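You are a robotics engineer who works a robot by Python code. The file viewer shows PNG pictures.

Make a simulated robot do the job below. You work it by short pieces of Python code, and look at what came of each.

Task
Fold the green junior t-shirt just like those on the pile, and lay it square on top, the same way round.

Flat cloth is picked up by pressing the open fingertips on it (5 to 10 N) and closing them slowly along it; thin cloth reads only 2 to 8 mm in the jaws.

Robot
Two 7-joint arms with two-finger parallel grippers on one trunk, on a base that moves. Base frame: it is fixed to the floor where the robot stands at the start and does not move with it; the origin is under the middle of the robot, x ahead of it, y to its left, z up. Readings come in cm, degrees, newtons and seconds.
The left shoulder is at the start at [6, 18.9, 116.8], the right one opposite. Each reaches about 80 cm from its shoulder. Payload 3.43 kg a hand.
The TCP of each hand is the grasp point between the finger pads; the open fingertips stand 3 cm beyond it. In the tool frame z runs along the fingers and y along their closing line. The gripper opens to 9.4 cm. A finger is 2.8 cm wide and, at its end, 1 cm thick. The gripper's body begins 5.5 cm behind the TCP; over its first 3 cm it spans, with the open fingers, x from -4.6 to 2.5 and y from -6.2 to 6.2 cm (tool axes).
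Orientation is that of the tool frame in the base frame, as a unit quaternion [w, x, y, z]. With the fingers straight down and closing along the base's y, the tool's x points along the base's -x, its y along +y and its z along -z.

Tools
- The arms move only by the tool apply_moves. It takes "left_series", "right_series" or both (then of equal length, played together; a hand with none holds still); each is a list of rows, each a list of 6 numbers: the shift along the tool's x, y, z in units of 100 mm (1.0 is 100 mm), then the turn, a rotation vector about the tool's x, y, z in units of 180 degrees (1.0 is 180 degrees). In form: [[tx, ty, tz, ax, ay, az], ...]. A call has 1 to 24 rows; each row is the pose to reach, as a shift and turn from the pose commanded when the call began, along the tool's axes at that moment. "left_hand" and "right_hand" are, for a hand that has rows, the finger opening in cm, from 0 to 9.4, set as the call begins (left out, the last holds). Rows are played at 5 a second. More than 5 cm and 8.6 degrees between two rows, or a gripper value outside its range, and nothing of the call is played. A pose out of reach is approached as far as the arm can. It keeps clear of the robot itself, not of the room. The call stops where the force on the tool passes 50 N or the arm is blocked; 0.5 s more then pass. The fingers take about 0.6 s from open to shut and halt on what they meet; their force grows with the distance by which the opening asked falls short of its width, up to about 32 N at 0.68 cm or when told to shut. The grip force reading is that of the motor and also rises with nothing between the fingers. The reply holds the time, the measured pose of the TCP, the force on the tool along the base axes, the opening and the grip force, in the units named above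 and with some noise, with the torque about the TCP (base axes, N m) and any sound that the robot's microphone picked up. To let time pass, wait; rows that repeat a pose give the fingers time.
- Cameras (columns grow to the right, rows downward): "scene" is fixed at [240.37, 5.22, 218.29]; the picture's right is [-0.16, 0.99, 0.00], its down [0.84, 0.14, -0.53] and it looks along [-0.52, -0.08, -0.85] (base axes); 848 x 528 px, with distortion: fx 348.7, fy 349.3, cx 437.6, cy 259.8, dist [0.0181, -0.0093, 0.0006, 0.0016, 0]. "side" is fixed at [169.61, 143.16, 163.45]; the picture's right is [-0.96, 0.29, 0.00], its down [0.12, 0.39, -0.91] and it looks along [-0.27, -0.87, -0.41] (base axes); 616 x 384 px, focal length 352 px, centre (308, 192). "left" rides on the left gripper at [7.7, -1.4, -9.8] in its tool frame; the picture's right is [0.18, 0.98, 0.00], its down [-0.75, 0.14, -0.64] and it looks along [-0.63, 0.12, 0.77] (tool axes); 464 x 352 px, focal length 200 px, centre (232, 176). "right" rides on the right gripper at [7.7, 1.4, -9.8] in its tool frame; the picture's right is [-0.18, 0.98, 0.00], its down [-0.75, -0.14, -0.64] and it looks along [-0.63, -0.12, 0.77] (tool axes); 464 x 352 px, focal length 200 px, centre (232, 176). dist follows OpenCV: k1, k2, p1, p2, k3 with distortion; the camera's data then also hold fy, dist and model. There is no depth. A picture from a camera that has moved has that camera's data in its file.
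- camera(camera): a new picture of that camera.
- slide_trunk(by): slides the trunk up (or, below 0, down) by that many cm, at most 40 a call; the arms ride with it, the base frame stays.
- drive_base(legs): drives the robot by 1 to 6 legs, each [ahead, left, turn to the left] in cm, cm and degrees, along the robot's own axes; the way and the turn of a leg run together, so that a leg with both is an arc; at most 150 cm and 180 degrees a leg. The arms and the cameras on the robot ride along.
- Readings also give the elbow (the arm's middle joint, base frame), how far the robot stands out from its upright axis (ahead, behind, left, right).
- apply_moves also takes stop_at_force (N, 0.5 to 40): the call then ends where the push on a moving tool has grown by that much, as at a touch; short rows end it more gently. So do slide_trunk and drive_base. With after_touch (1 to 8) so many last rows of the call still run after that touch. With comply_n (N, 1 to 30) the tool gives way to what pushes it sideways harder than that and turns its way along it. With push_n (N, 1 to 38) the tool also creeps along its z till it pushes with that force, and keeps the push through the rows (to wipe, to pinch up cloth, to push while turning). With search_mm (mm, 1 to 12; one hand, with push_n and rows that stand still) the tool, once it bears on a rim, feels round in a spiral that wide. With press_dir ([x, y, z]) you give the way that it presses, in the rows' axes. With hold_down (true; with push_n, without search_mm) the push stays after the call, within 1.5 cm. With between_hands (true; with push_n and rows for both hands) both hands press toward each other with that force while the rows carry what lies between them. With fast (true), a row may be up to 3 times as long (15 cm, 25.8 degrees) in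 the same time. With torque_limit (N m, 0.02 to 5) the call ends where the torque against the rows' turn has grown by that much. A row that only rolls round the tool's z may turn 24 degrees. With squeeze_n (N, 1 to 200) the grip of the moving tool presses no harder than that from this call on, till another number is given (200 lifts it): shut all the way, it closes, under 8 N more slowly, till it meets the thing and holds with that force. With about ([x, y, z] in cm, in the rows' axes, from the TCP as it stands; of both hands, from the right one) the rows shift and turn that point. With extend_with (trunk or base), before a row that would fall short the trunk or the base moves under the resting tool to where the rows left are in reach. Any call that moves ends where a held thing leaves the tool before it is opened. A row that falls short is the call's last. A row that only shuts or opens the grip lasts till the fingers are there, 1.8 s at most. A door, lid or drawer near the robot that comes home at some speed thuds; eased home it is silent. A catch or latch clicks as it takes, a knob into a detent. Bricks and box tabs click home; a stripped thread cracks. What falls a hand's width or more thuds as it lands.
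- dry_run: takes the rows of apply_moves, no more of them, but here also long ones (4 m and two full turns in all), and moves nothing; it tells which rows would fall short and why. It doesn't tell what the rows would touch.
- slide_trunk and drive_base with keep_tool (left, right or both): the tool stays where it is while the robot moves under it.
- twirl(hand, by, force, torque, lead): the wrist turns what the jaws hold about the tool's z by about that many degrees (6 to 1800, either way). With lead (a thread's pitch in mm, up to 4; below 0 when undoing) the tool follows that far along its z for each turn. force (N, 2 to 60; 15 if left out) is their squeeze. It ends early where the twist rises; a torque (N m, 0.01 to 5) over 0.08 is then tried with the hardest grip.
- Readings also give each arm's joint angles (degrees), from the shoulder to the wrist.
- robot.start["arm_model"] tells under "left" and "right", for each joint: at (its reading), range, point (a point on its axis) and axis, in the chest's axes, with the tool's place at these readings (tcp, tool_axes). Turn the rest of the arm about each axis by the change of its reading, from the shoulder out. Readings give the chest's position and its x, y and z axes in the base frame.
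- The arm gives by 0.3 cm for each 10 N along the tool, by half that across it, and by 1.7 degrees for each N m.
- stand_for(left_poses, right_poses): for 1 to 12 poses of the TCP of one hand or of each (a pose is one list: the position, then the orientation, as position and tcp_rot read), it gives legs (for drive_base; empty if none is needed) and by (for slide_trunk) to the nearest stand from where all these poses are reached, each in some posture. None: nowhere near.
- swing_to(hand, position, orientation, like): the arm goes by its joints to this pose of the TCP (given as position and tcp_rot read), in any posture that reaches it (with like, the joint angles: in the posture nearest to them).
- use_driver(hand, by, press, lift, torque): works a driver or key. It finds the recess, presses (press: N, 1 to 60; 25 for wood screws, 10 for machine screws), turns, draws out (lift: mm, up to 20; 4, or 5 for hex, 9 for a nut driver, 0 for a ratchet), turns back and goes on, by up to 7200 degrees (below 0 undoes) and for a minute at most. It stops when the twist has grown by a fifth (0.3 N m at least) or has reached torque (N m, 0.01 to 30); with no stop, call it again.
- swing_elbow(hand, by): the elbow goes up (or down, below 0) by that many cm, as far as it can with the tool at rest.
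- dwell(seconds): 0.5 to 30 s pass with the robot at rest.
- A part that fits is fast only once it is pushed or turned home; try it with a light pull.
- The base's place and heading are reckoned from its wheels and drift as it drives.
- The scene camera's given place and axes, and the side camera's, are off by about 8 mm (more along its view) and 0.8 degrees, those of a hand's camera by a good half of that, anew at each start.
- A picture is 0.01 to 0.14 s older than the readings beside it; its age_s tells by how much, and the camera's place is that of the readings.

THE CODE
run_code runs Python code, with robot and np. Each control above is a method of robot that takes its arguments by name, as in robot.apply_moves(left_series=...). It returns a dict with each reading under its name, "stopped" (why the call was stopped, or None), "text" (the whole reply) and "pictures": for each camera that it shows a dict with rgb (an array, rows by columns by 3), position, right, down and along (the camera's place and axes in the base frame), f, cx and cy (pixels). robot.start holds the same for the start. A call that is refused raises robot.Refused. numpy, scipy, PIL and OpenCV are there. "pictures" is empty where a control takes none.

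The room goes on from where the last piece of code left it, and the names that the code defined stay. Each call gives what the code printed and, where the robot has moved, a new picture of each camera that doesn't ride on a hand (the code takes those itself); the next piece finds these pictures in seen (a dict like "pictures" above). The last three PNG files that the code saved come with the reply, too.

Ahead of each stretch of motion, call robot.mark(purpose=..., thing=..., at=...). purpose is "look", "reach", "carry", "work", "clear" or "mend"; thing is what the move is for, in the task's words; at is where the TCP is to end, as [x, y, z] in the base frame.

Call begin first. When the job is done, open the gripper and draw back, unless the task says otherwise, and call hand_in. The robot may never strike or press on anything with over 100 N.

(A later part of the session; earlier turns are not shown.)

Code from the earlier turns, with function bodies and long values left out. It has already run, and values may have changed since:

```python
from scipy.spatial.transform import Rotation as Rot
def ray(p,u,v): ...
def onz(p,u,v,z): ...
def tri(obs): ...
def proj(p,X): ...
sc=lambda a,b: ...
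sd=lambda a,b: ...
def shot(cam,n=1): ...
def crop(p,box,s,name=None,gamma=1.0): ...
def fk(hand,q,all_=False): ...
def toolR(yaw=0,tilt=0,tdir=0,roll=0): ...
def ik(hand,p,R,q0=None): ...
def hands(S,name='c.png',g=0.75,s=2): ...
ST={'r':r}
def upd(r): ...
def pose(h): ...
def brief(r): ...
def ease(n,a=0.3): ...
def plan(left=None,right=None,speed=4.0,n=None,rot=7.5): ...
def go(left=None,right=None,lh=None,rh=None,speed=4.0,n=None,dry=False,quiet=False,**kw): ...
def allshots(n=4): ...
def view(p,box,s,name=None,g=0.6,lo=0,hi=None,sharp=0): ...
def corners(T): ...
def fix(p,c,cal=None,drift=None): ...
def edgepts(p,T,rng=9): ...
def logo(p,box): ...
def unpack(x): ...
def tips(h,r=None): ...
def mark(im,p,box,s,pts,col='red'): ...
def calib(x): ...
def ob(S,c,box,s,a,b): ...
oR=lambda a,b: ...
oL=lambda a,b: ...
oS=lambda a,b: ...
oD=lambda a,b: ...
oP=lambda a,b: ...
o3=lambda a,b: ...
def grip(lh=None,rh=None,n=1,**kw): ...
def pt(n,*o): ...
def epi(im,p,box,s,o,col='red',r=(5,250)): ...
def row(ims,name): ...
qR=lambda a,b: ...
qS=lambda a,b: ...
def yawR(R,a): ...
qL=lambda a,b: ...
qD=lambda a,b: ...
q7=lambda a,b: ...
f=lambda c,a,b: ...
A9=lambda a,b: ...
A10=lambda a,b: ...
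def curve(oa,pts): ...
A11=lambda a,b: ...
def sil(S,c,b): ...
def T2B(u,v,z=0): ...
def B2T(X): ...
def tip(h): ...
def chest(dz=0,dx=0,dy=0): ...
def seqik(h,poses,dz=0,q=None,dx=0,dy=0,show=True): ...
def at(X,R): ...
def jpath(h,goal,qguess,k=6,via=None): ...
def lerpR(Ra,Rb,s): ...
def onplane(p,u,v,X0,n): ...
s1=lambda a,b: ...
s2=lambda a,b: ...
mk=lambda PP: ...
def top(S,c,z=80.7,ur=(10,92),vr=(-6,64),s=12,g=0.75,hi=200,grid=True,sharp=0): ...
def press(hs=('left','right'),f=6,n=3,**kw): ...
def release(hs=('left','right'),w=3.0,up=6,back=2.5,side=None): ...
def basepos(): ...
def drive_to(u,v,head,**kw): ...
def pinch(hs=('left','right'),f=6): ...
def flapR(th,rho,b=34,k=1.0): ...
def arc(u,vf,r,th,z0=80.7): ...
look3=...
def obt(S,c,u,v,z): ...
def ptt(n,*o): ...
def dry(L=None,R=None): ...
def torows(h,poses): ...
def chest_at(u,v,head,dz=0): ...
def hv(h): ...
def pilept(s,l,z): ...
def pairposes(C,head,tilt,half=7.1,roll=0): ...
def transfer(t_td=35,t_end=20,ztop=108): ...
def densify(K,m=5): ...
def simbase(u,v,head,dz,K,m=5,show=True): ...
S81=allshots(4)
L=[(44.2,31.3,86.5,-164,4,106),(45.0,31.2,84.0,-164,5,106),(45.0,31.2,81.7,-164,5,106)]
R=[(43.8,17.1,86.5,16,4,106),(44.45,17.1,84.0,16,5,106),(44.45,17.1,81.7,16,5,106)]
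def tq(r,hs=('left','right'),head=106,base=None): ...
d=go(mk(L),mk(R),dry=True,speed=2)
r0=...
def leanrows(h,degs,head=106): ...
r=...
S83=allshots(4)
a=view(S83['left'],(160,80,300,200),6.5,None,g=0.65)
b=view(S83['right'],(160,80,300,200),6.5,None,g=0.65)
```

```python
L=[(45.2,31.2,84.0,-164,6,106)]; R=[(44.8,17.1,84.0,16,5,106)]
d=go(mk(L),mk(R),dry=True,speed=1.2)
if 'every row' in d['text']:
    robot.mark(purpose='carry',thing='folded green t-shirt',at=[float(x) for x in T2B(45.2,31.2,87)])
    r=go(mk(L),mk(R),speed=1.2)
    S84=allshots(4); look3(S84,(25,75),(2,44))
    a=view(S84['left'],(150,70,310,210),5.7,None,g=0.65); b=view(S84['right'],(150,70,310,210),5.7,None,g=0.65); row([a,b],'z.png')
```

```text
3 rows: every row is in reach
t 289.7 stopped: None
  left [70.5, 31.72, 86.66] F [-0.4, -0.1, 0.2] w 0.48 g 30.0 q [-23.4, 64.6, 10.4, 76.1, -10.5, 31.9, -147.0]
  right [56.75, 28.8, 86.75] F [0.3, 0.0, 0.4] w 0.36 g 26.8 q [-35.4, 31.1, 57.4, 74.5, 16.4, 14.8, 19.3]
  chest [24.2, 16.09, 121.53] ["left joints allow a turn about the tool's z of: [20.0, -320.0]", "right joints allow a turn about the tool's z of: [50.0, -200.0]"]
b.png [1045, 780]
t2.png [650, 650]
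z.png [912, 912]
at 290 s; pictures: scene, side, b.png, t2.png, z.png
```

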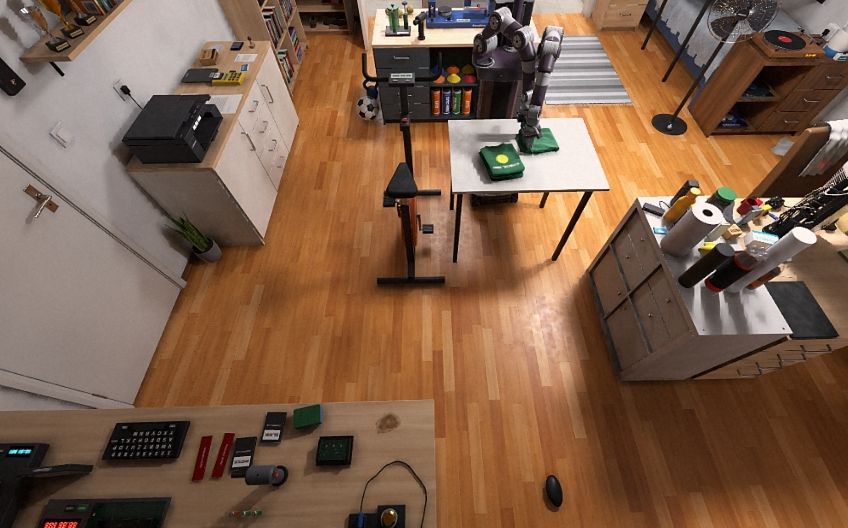

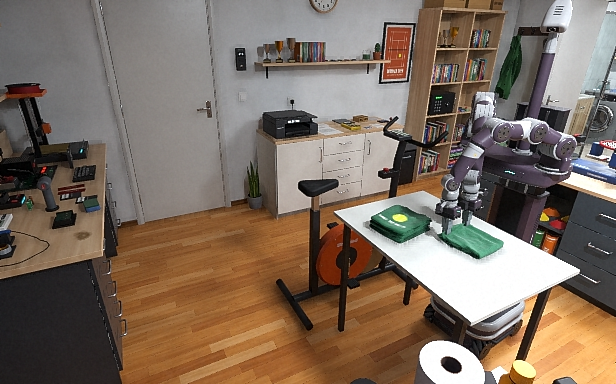

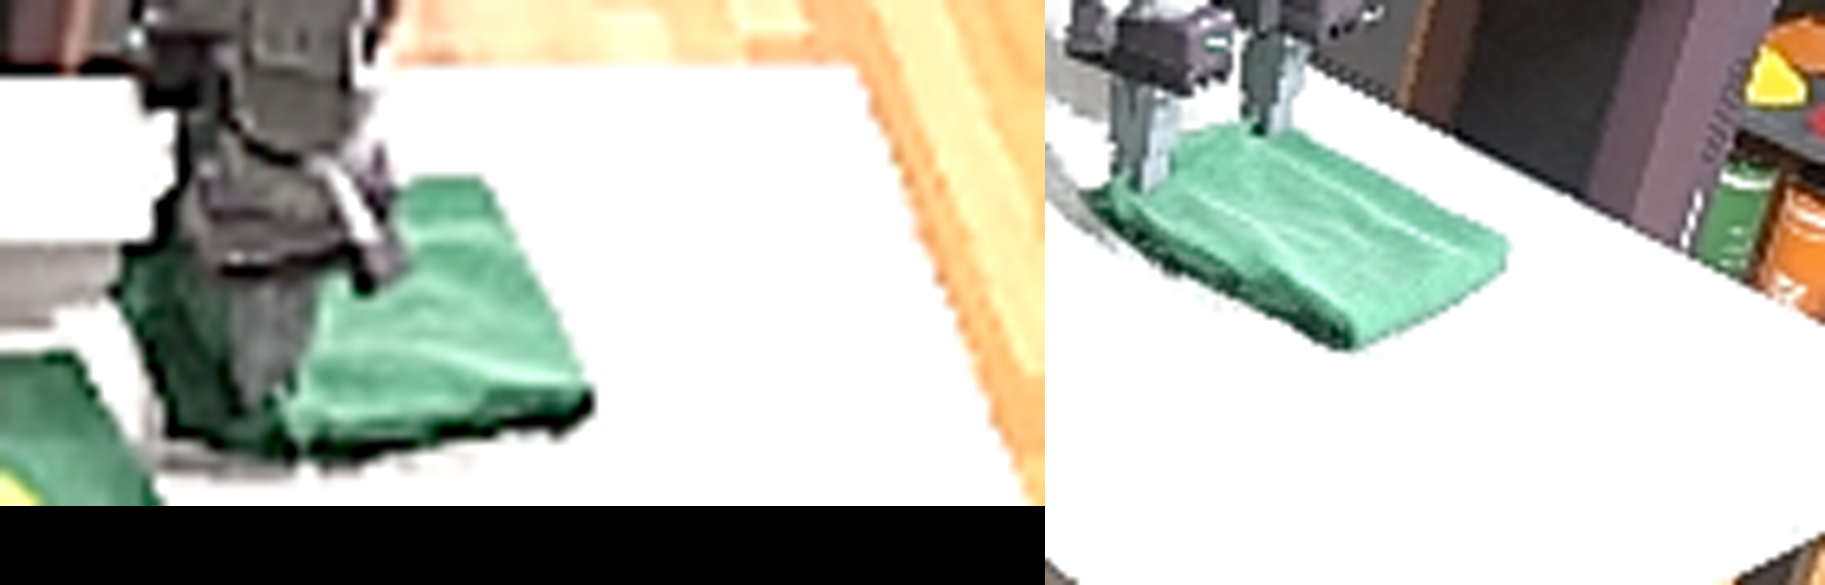

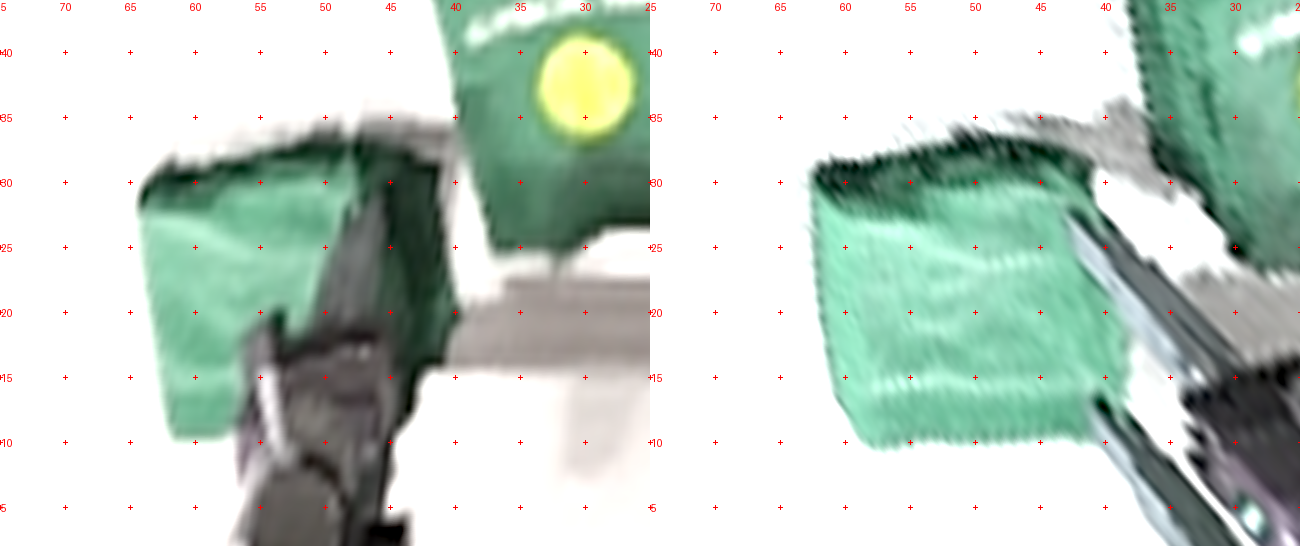

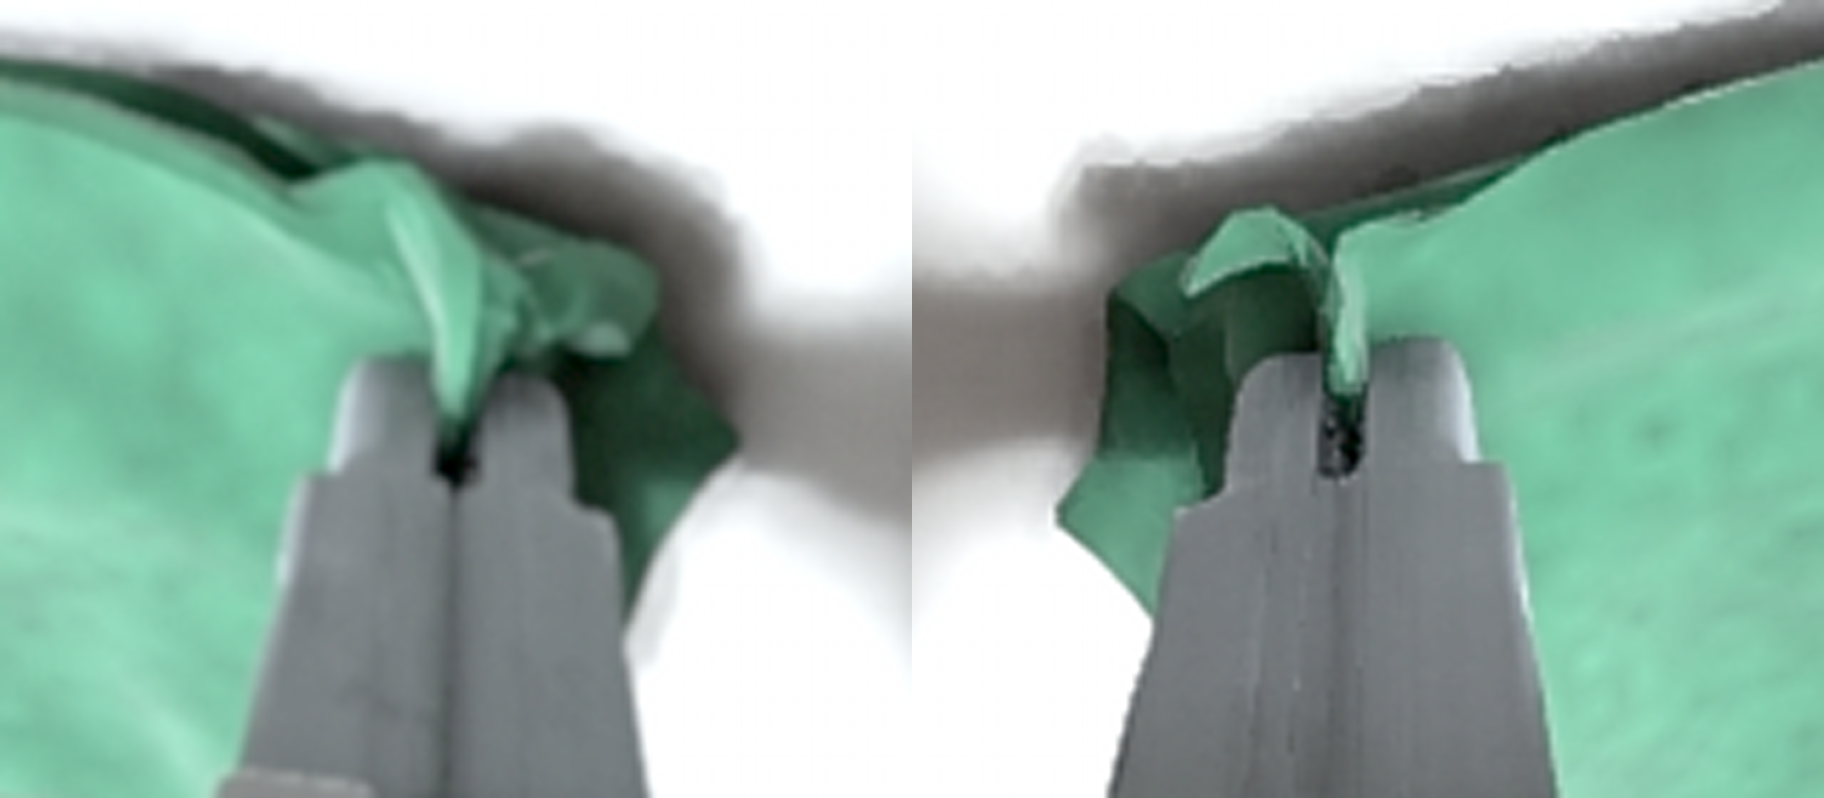

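```python
a=top(S84,'left',80.9,(34,56),(22,40),40); b=top(S84,'right',80.9,(34,56),(8,26),40); row([a,b],'t.png')
a=top(S81,'left',80.9,(34,56),(22,40),40); b=top(S81,'right',80.9,(34,56),(8,26),40); row([a,b],'t2.png')
hands(S84,'h.png',0.65)
print([(B2T(tip(h)).round(1),tip(h)[2].round(2)) for h in ('left','right')])
```

```text
t.png [880, 880]
t2.png [880, 880]
[(array([45.3, 31.2]), np.float64(83.68)), (array([44.8, 17.1]), np.float64(83.76))]
at 290 s; pictures: t.png, t2.png, h.png
```

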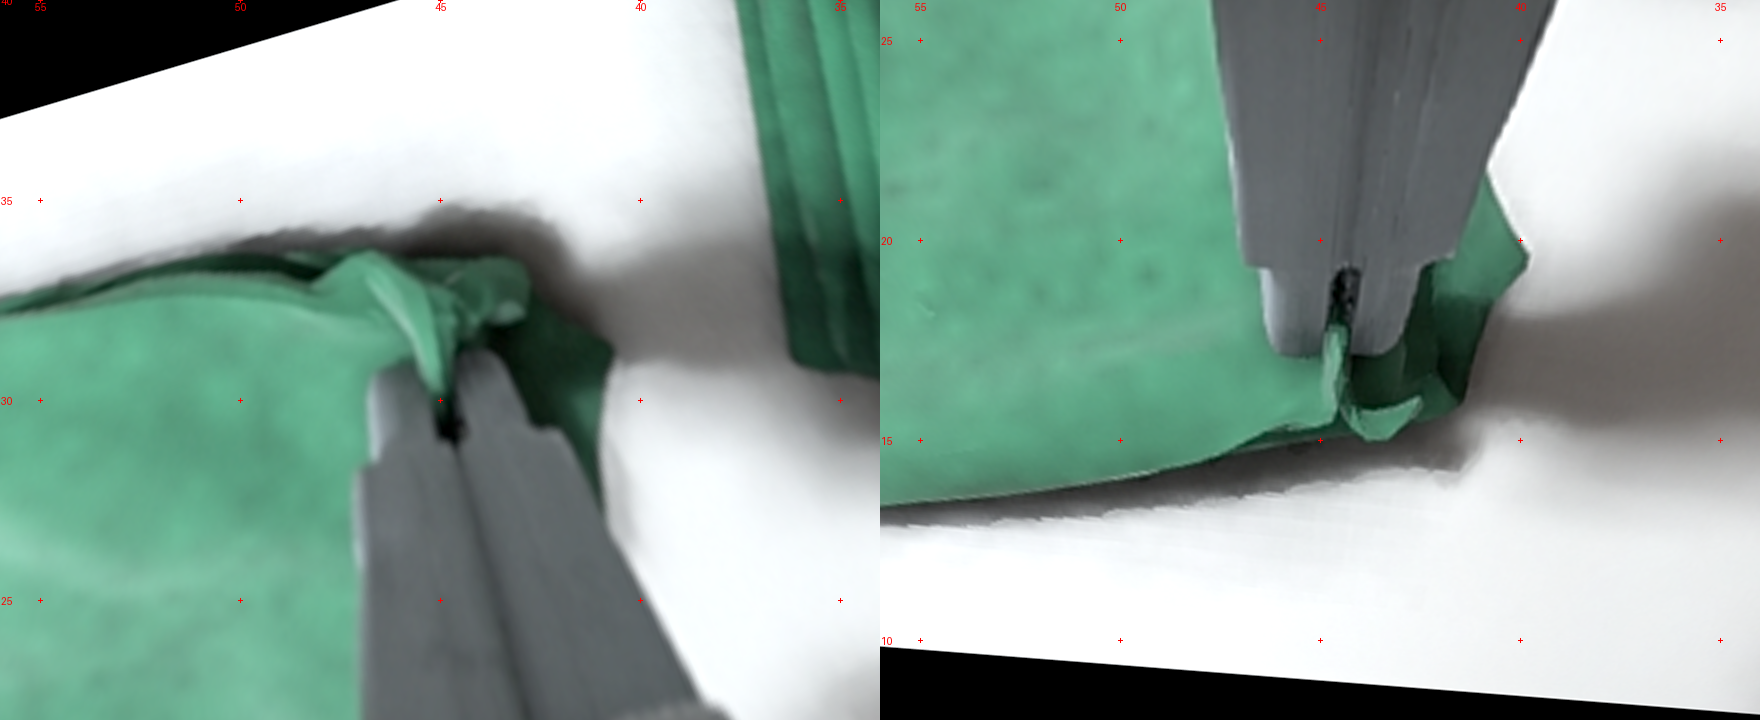

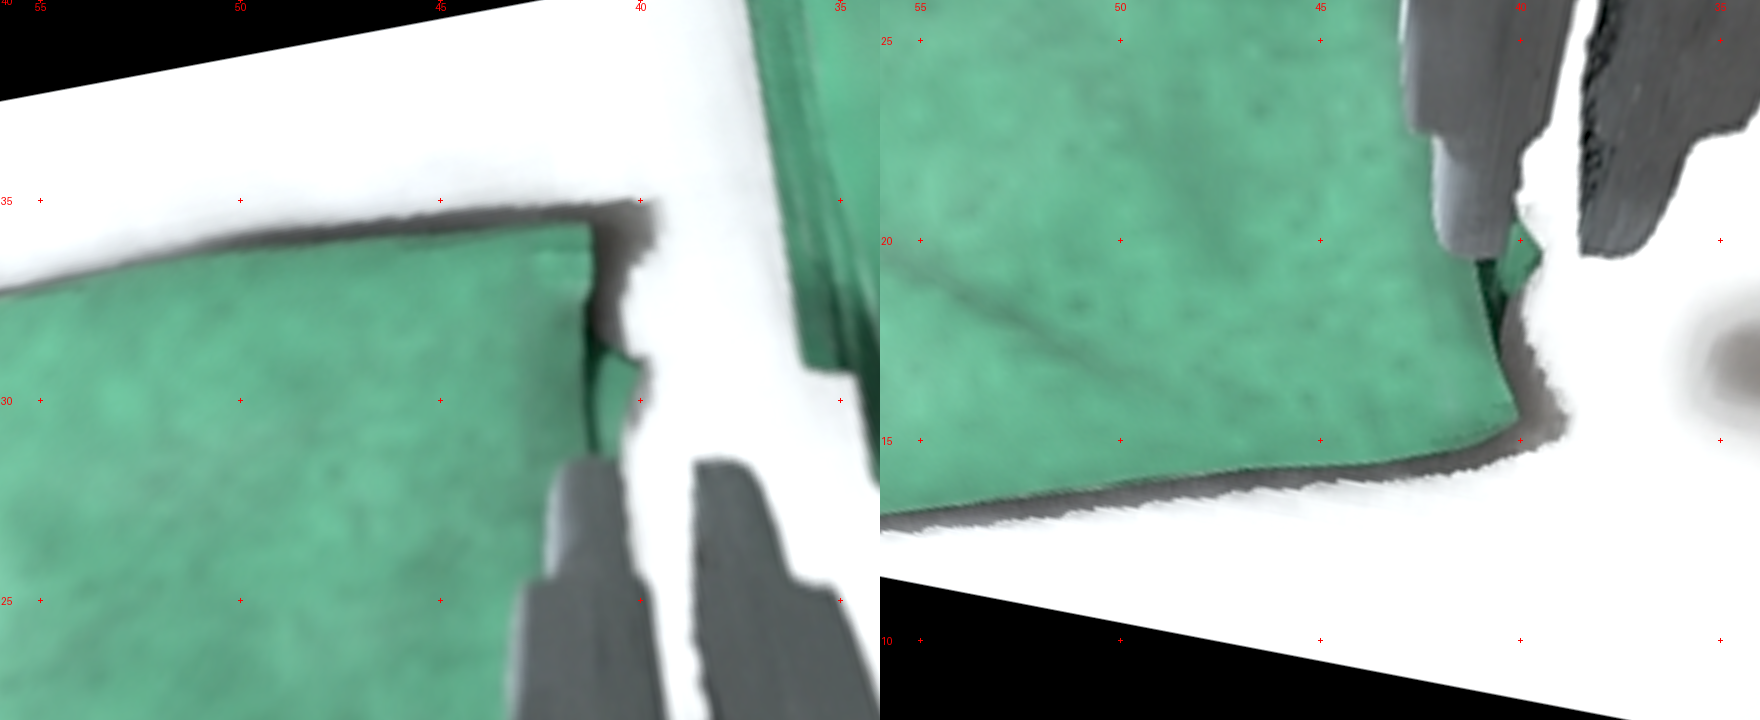

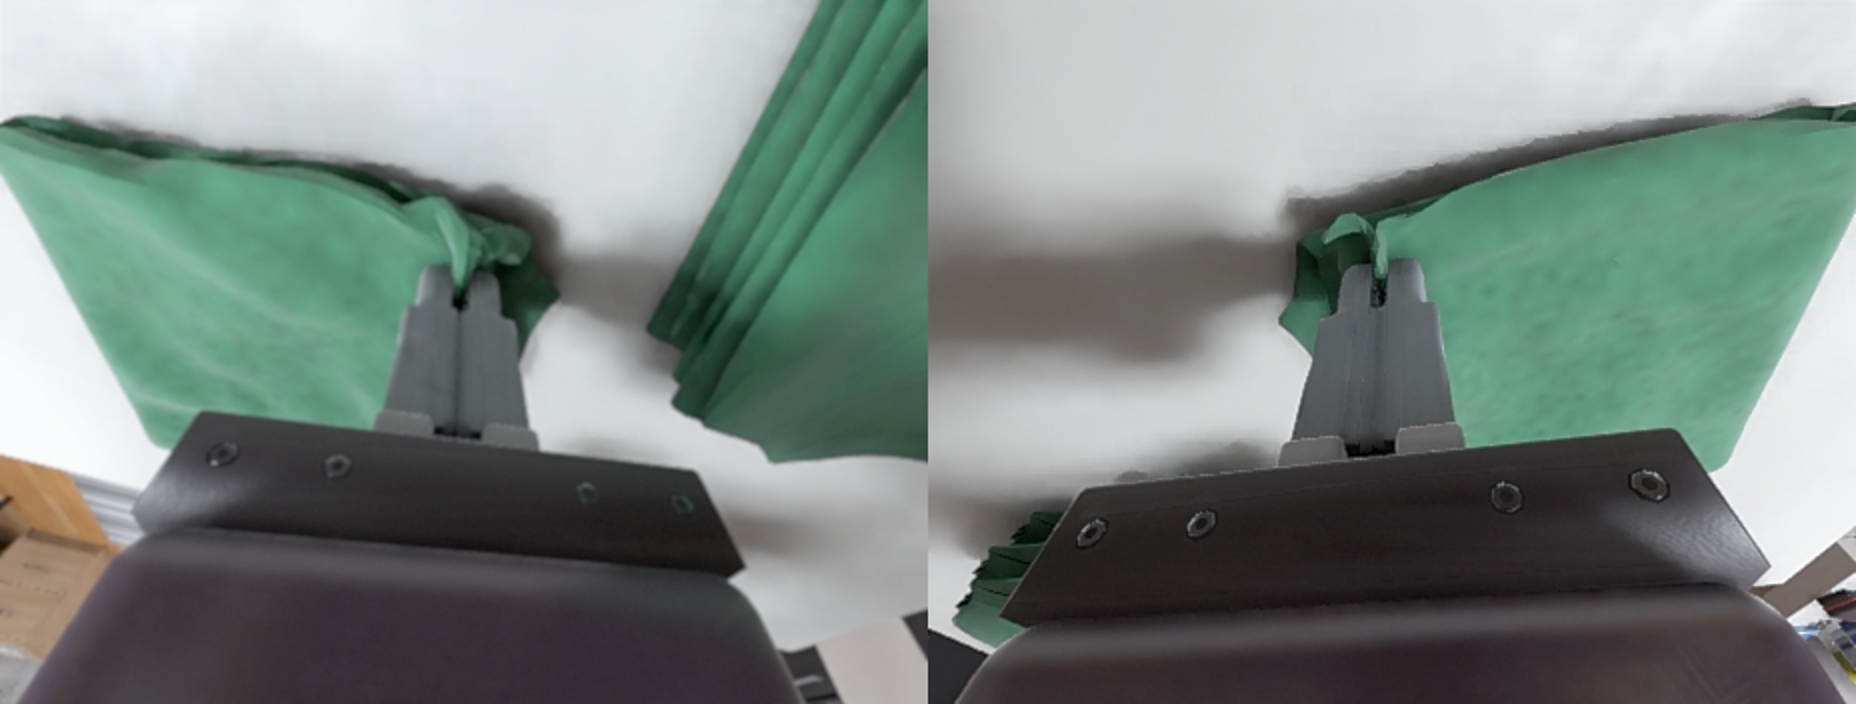

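```python
L=[(45.7,31.2,82.8,-164,5,106),(45.7,31.2,81.35,-164,5,106)]; R=[(45.1,17.1,82.8,16,4,106),(45.1,17.1,81.3,16,4,106)]
d=go(mk(L),mk(R),dry=True,speed=1.2)
if 'every row' in d['text']:
    robot.mark(purpose='mend',thing='hem of the green t-shirt, pinched without the shoulders',at=[float(x) for x in T2B(45.7,31.2,84.2)])
    r=go(mk(L),mk(R),speed=1.2)
    if min(r['left_ft_force'][2],r['right_ft_force'][2])<3: r=press(f=4.5,n=4)
    tq(r,base=r0)
    r=press(f=4.5,n=3,left_hand=4.4,right_hand=4.4); tq(r,base=r0)
    S85=allshots(4); hands(S85,'h.png',0.65)
    a=top(S85,'left',81.1,(34,56),(22,40),40); b=top(S85,'right',81.1,(34,56),(8,26),40); row([a,b],'t.png')
    i1=view(S85['scene'],(505,112,600,158),11,None,g=0.7,hi=200,sharp=0.8); i2=view(S85['side'],(432,205,552,295),6.5,None,g=0.7,hi=200); row([i1,i2],'b.png')
```

```text
3 rows: every row is in reach
t 290.9 stopped: None
  left [70.43, 32.11, 84.44] F [-0.6, 0.4, 3.4] w 0.48 g 30.3 q [-22.7, 68.0, 10.6, 73.6, -10.0, 30.5, -148.0]
  right [56.64, 29.14, 84.37] F [0.5, -0.2, 2.4] w 0.36 g 26.4 q [-36.5, 37.0, 55.8, 71.7, 13.2, 13.4, 23.4]
  chest [24.15, 16.08, 121.55] ["left joints allow a turn about the tool's z of: [20.0, -320.0]", "right joints allow a turn about the tool's z of: [20.0, -200.0]"]
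t 291.9 stopped: None
  left [70.43, 32.14, 84.35] F [-0.7, 0.1, 3.8] w 0.48 g 30.8 q [-22.6, 68.1, 10.6, 73.5, -10.0, 30.5, -148.1]
  right [56.63, 29.09, 84.27] F [0.5, 0.2, 3.4] w 0.36 g 25.9 q [-36.4, 37.1, 55.9, 71.6, 13.3, 13.3, 23.2]
  chest [24.15, 16.09, 121.55] ["left joints allow a turn about the tool's z of: [20.0, -320.0]", "right joints allow a turn about the tool's z of: [10.0, -200.0]"]
  tips [('left', array([45.7, 31.1]), np.float64(81.36)), ('right', array([45.1, 17.1]), np.float64(81.28))]
left F [-0.7  0.1  3.7] T at tips [ 0.017 -0.045 -0.012] centre of load along the strip (cm) 0.1 across -1.28
right F [0.5 0.4 2.8] T at tips [-0.048 -0.006  0.021] centre of load along the strip (cm) -1.7 across 0.24
t 293.2 stopped: None
  left [70.46, 32.1, 84.14] F [-0.4, 0.0, 1.8] w 4.38 g 0.0 q [-22.4, 68.4, 10.6, 73.3, -9.1, 30.2, -149.0]
  right [56.62, 29.1, 84.15] F [-0.2, -0.4, 3.2] w 4.32 g 0.1 q [-36.4, 37.4, 55.8, 71.4, 13.3, 13.3, 23.3]
  chest [24.16, 16.08, 121.56] ["left joints allow a turn about the tool's z of: [20.0, -320.0]", "right joints allow a turn about the tool's z of: [10.0, -200.0]"]
  tips [('left', array([45.7, 31.2]), np.float64(81.15)), ('right', array([45.1, 17.1]), np.float64(81.16))]
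left F [-0.4  0.   1.7] T at tips [ 0.026 -0.054 -0.001] centre of load along the strip (cm) 0.58 across -3.45
right F [-0.2 -0.2  2.6] T at tips [-0.019  0.003 -0.001] centre of load along the strip (cm) -0.68 across 0.3
t.png [880, 880]
b.png [1045, 780]
at 293 s; pictures: scene, side, h.png, t.png, b.png
```

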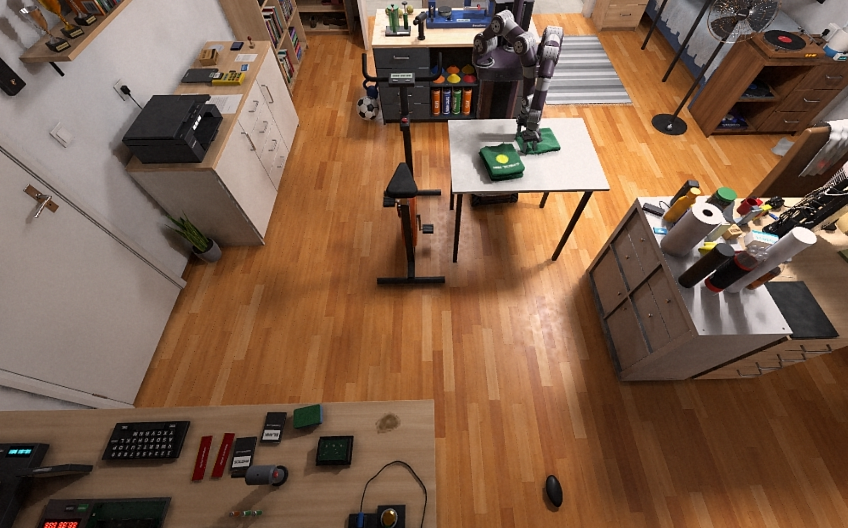

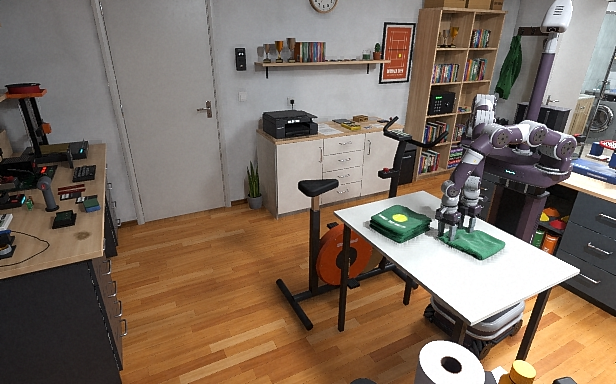

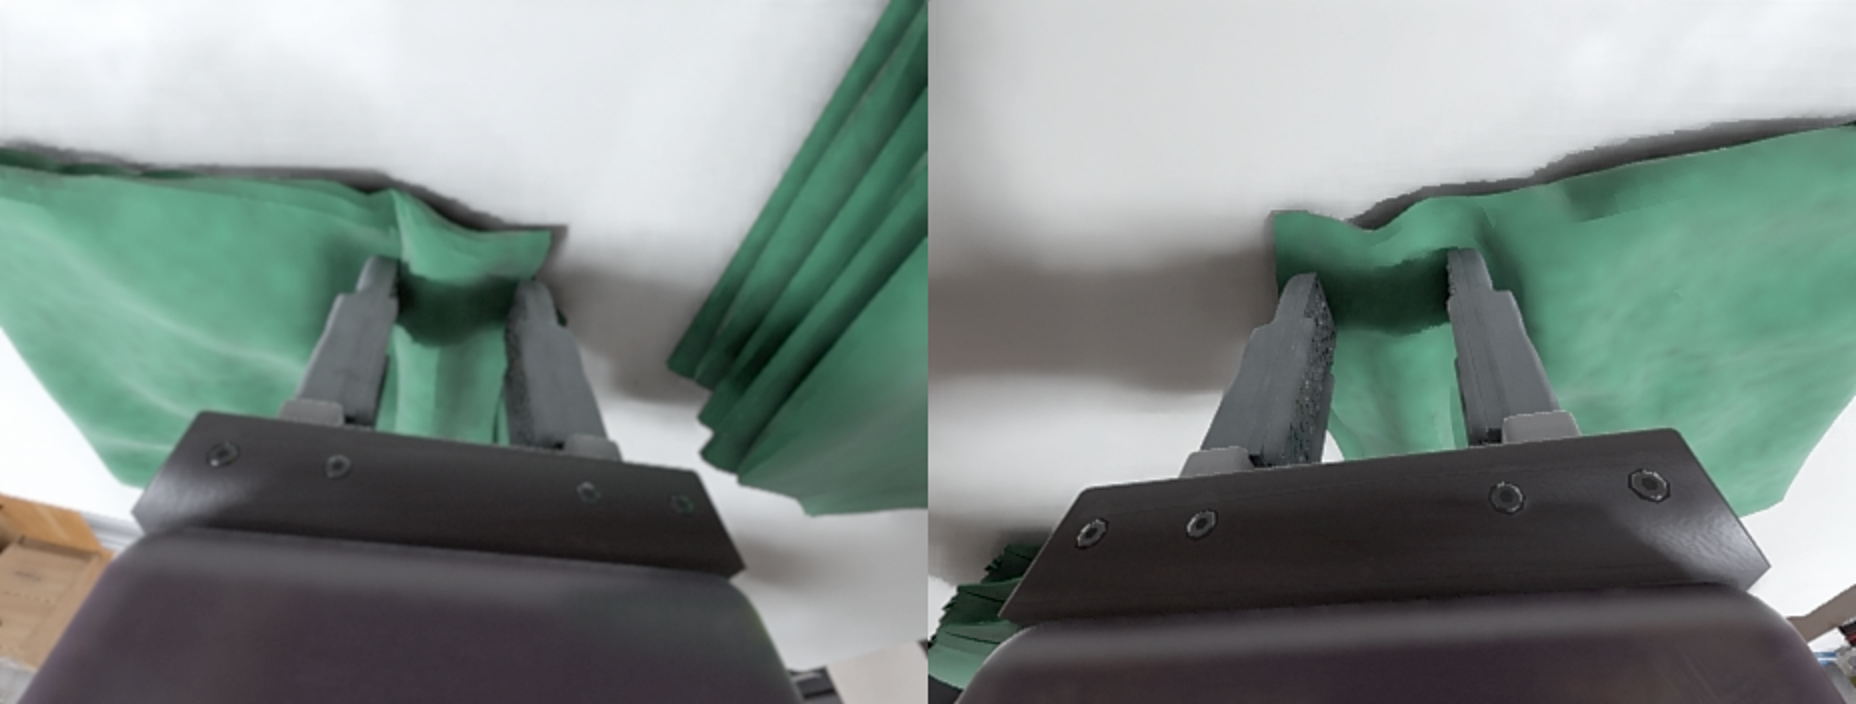

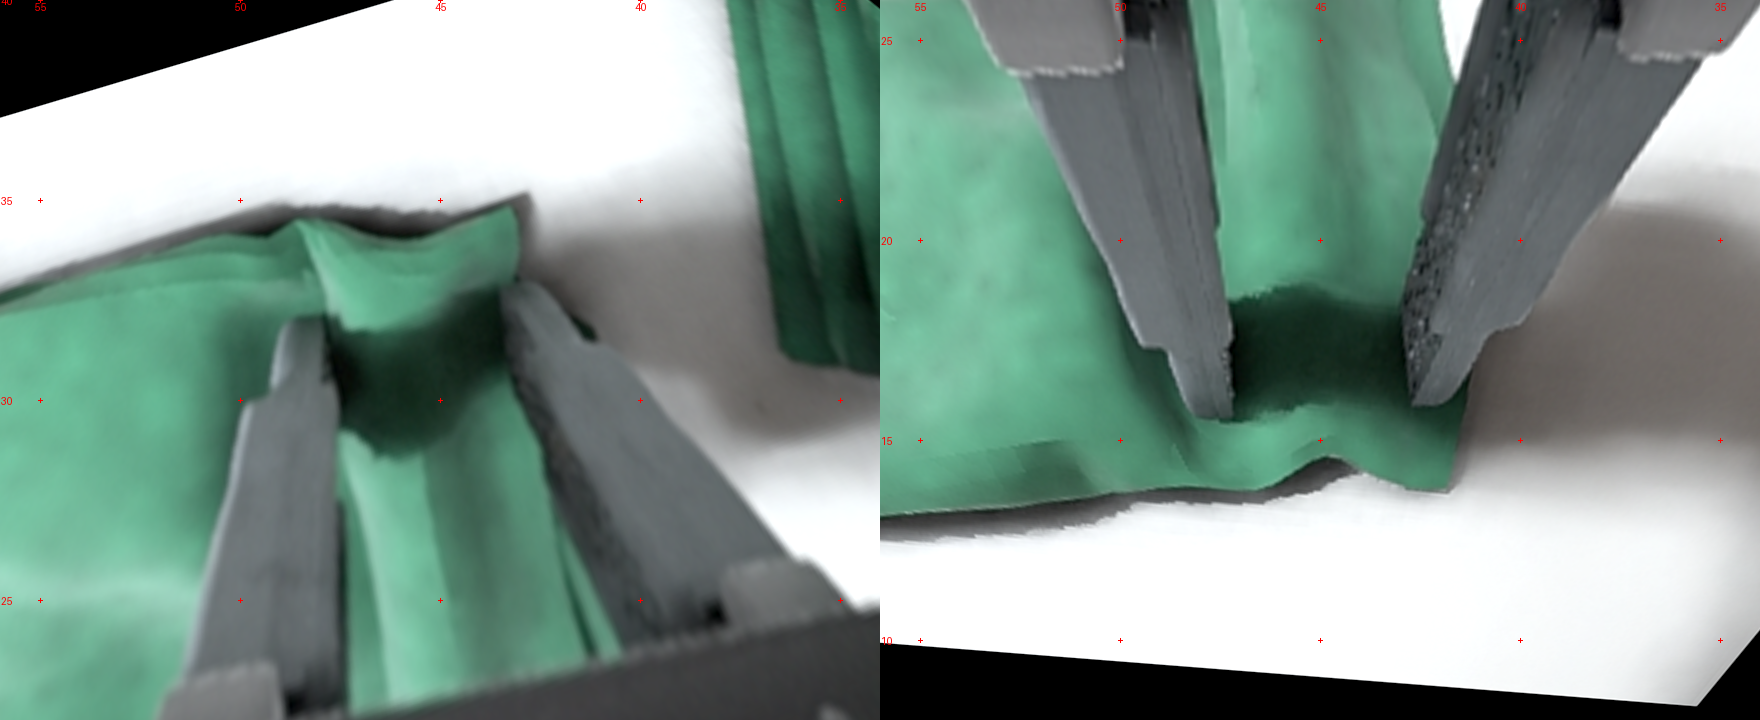

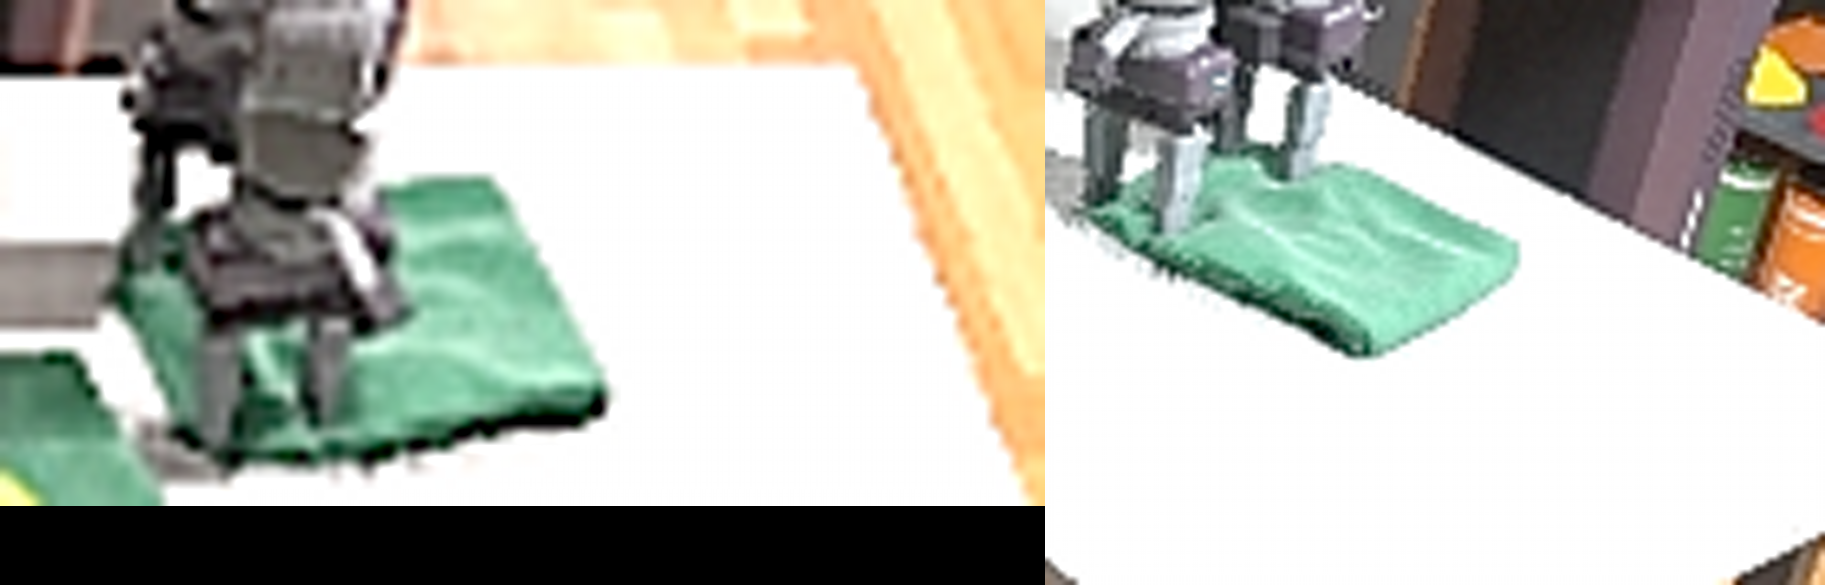

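```python
L=[(45.6,31.2,83.2,-164,6,106),(44.3,31.3,84.4,-164,10,106),(43.15,31.45,83.9,-164,13,106)]
R=[(45.0,17.1,83.2,16,5,106),(43.7,17.2,84.4,16,9,106),(42.5,17.3,83.9,16,13,106)]
Lc=[(43.15,31.45,80.95,-164,13,106),(44.0,31.35,80.9,-164,17,106),(45.0,31.25,80.9,-164,22,106),(45.3,31.25,85,-164,15,106)]
Rc=[(42.5,17.3,80.95,16,13,106),(43.4,17.2,80.9,16,17,106),(44.4,17.1,80.9,16,22,106),(44.7,17.1,85,16,15,106)]
seqik('left',mk(L+Lc)); seqik('right',mk(R+Rc)); d=dry(mk(L+Lc),mk(R+Rc))
if 'every row' in d['text']:
    robot.mark(purpose='mend',thing='collar end of the folded green t-shirt, all layers',at=[float(x) for x in T2B(42.5,31.45,86.8)])
    r=go(mk(L),mk(R),speed=1.8); r1=r
    S86=allshots(4); hands(S86,'h.png',0.65)
    a=top(S86,'left',80.9,(34,56),(22,40),40); b=top(S86,'right',80.9,(34,56),(8,26),40); row([a,b],'t.png')
    i1=view(S86['scene'],(505,112,600,158),11,None,g=0.7,hi=200,sharp=0.8); i2=view(S86['side'],(412,185,532,275),6.5,None,g=0.7,hi=200); row([i1,i2],'b.png')
```

```text
left [70.5 32.  86.2] err 0.0 [ -23.   65.   11.   75.  -11.   31. -148.]
left [70.9 30.5 87.4] err 0.0 [ -26.   66.    9.   73.  -15.   37. -141.]
left [71.3 29.3 86.8] err 0.0 [ -29.   69.    8.   69.  -17.   41. -137.]
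left [71.3 29.3 83.9] err 0.0 [ -29.   74.    8.   66.  -18.   40. -137.]
left [71.1 29.9 83.8] err 0.0 [ -29.   76.    7.   64.  -21.   44. -133.]
left [70.9 30.6 83.7] err 0.0 [ -30.   78.    6.   61.  -25.   49. -130.]
left [70.7 31.3 87.9] err 0.0 [ -27.   67.    9.   72.  -20.   42. -136.]
right [56.7 29.  86.2] err 0.0 [-36.  33.  57.  73.  16.  14.  20.]
right [57.1 27.5 87.4] err 0.0 [-32.  23.  68.  70.  29.  16.   4.]
right [57.5 26.2 86.8] err 0.0 [-28.  18.  80.  62.  40.  18. -11.]
right [57.5 26.2 83.9] err 0.0 [-28.  24.  82.  55.  43.  17. -14.]
right [57.3 26.8 83.8] err 0.0 [-26.  22.  89.  49.  50.  20. -22.]
right [57.  27.6 83.7] err 0.0 [-25.  21.  95.  42.  59.  23. -30.]
right [56.9 28.2 87.9] err 0.0 [-30.  16.  81.  61.  42.  20. -10.]
every row is in reach
t 294.6 stopped: None
  left [71.2, 29.34, 86.71] F [-0.4, 0.0, 0.7] w 4.38 g 0.1 q [-28.7, 68.8, 8.3, 69.5, -17.8, 41.0, -136.8]
  right [57.49, 26.16, 86.77] F [0.0, 0.0, 0.6] w 4.35 g 0.0 q [-27.5, 19.0, 77.5, 64.7, 42.2, 17.1, -13.2]
  chest [24.19, 16.1, 121.55] ["left joints allow a turn about the tool's z of: [30.0, -310.0]", "right joints allow a turn about the tool's z of: [120.0, -170.0]"]
t.png [880, 880]
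b.png [1045, 780]
at 295 s; pictures: scene, side, h.png, t.png, b.png
```

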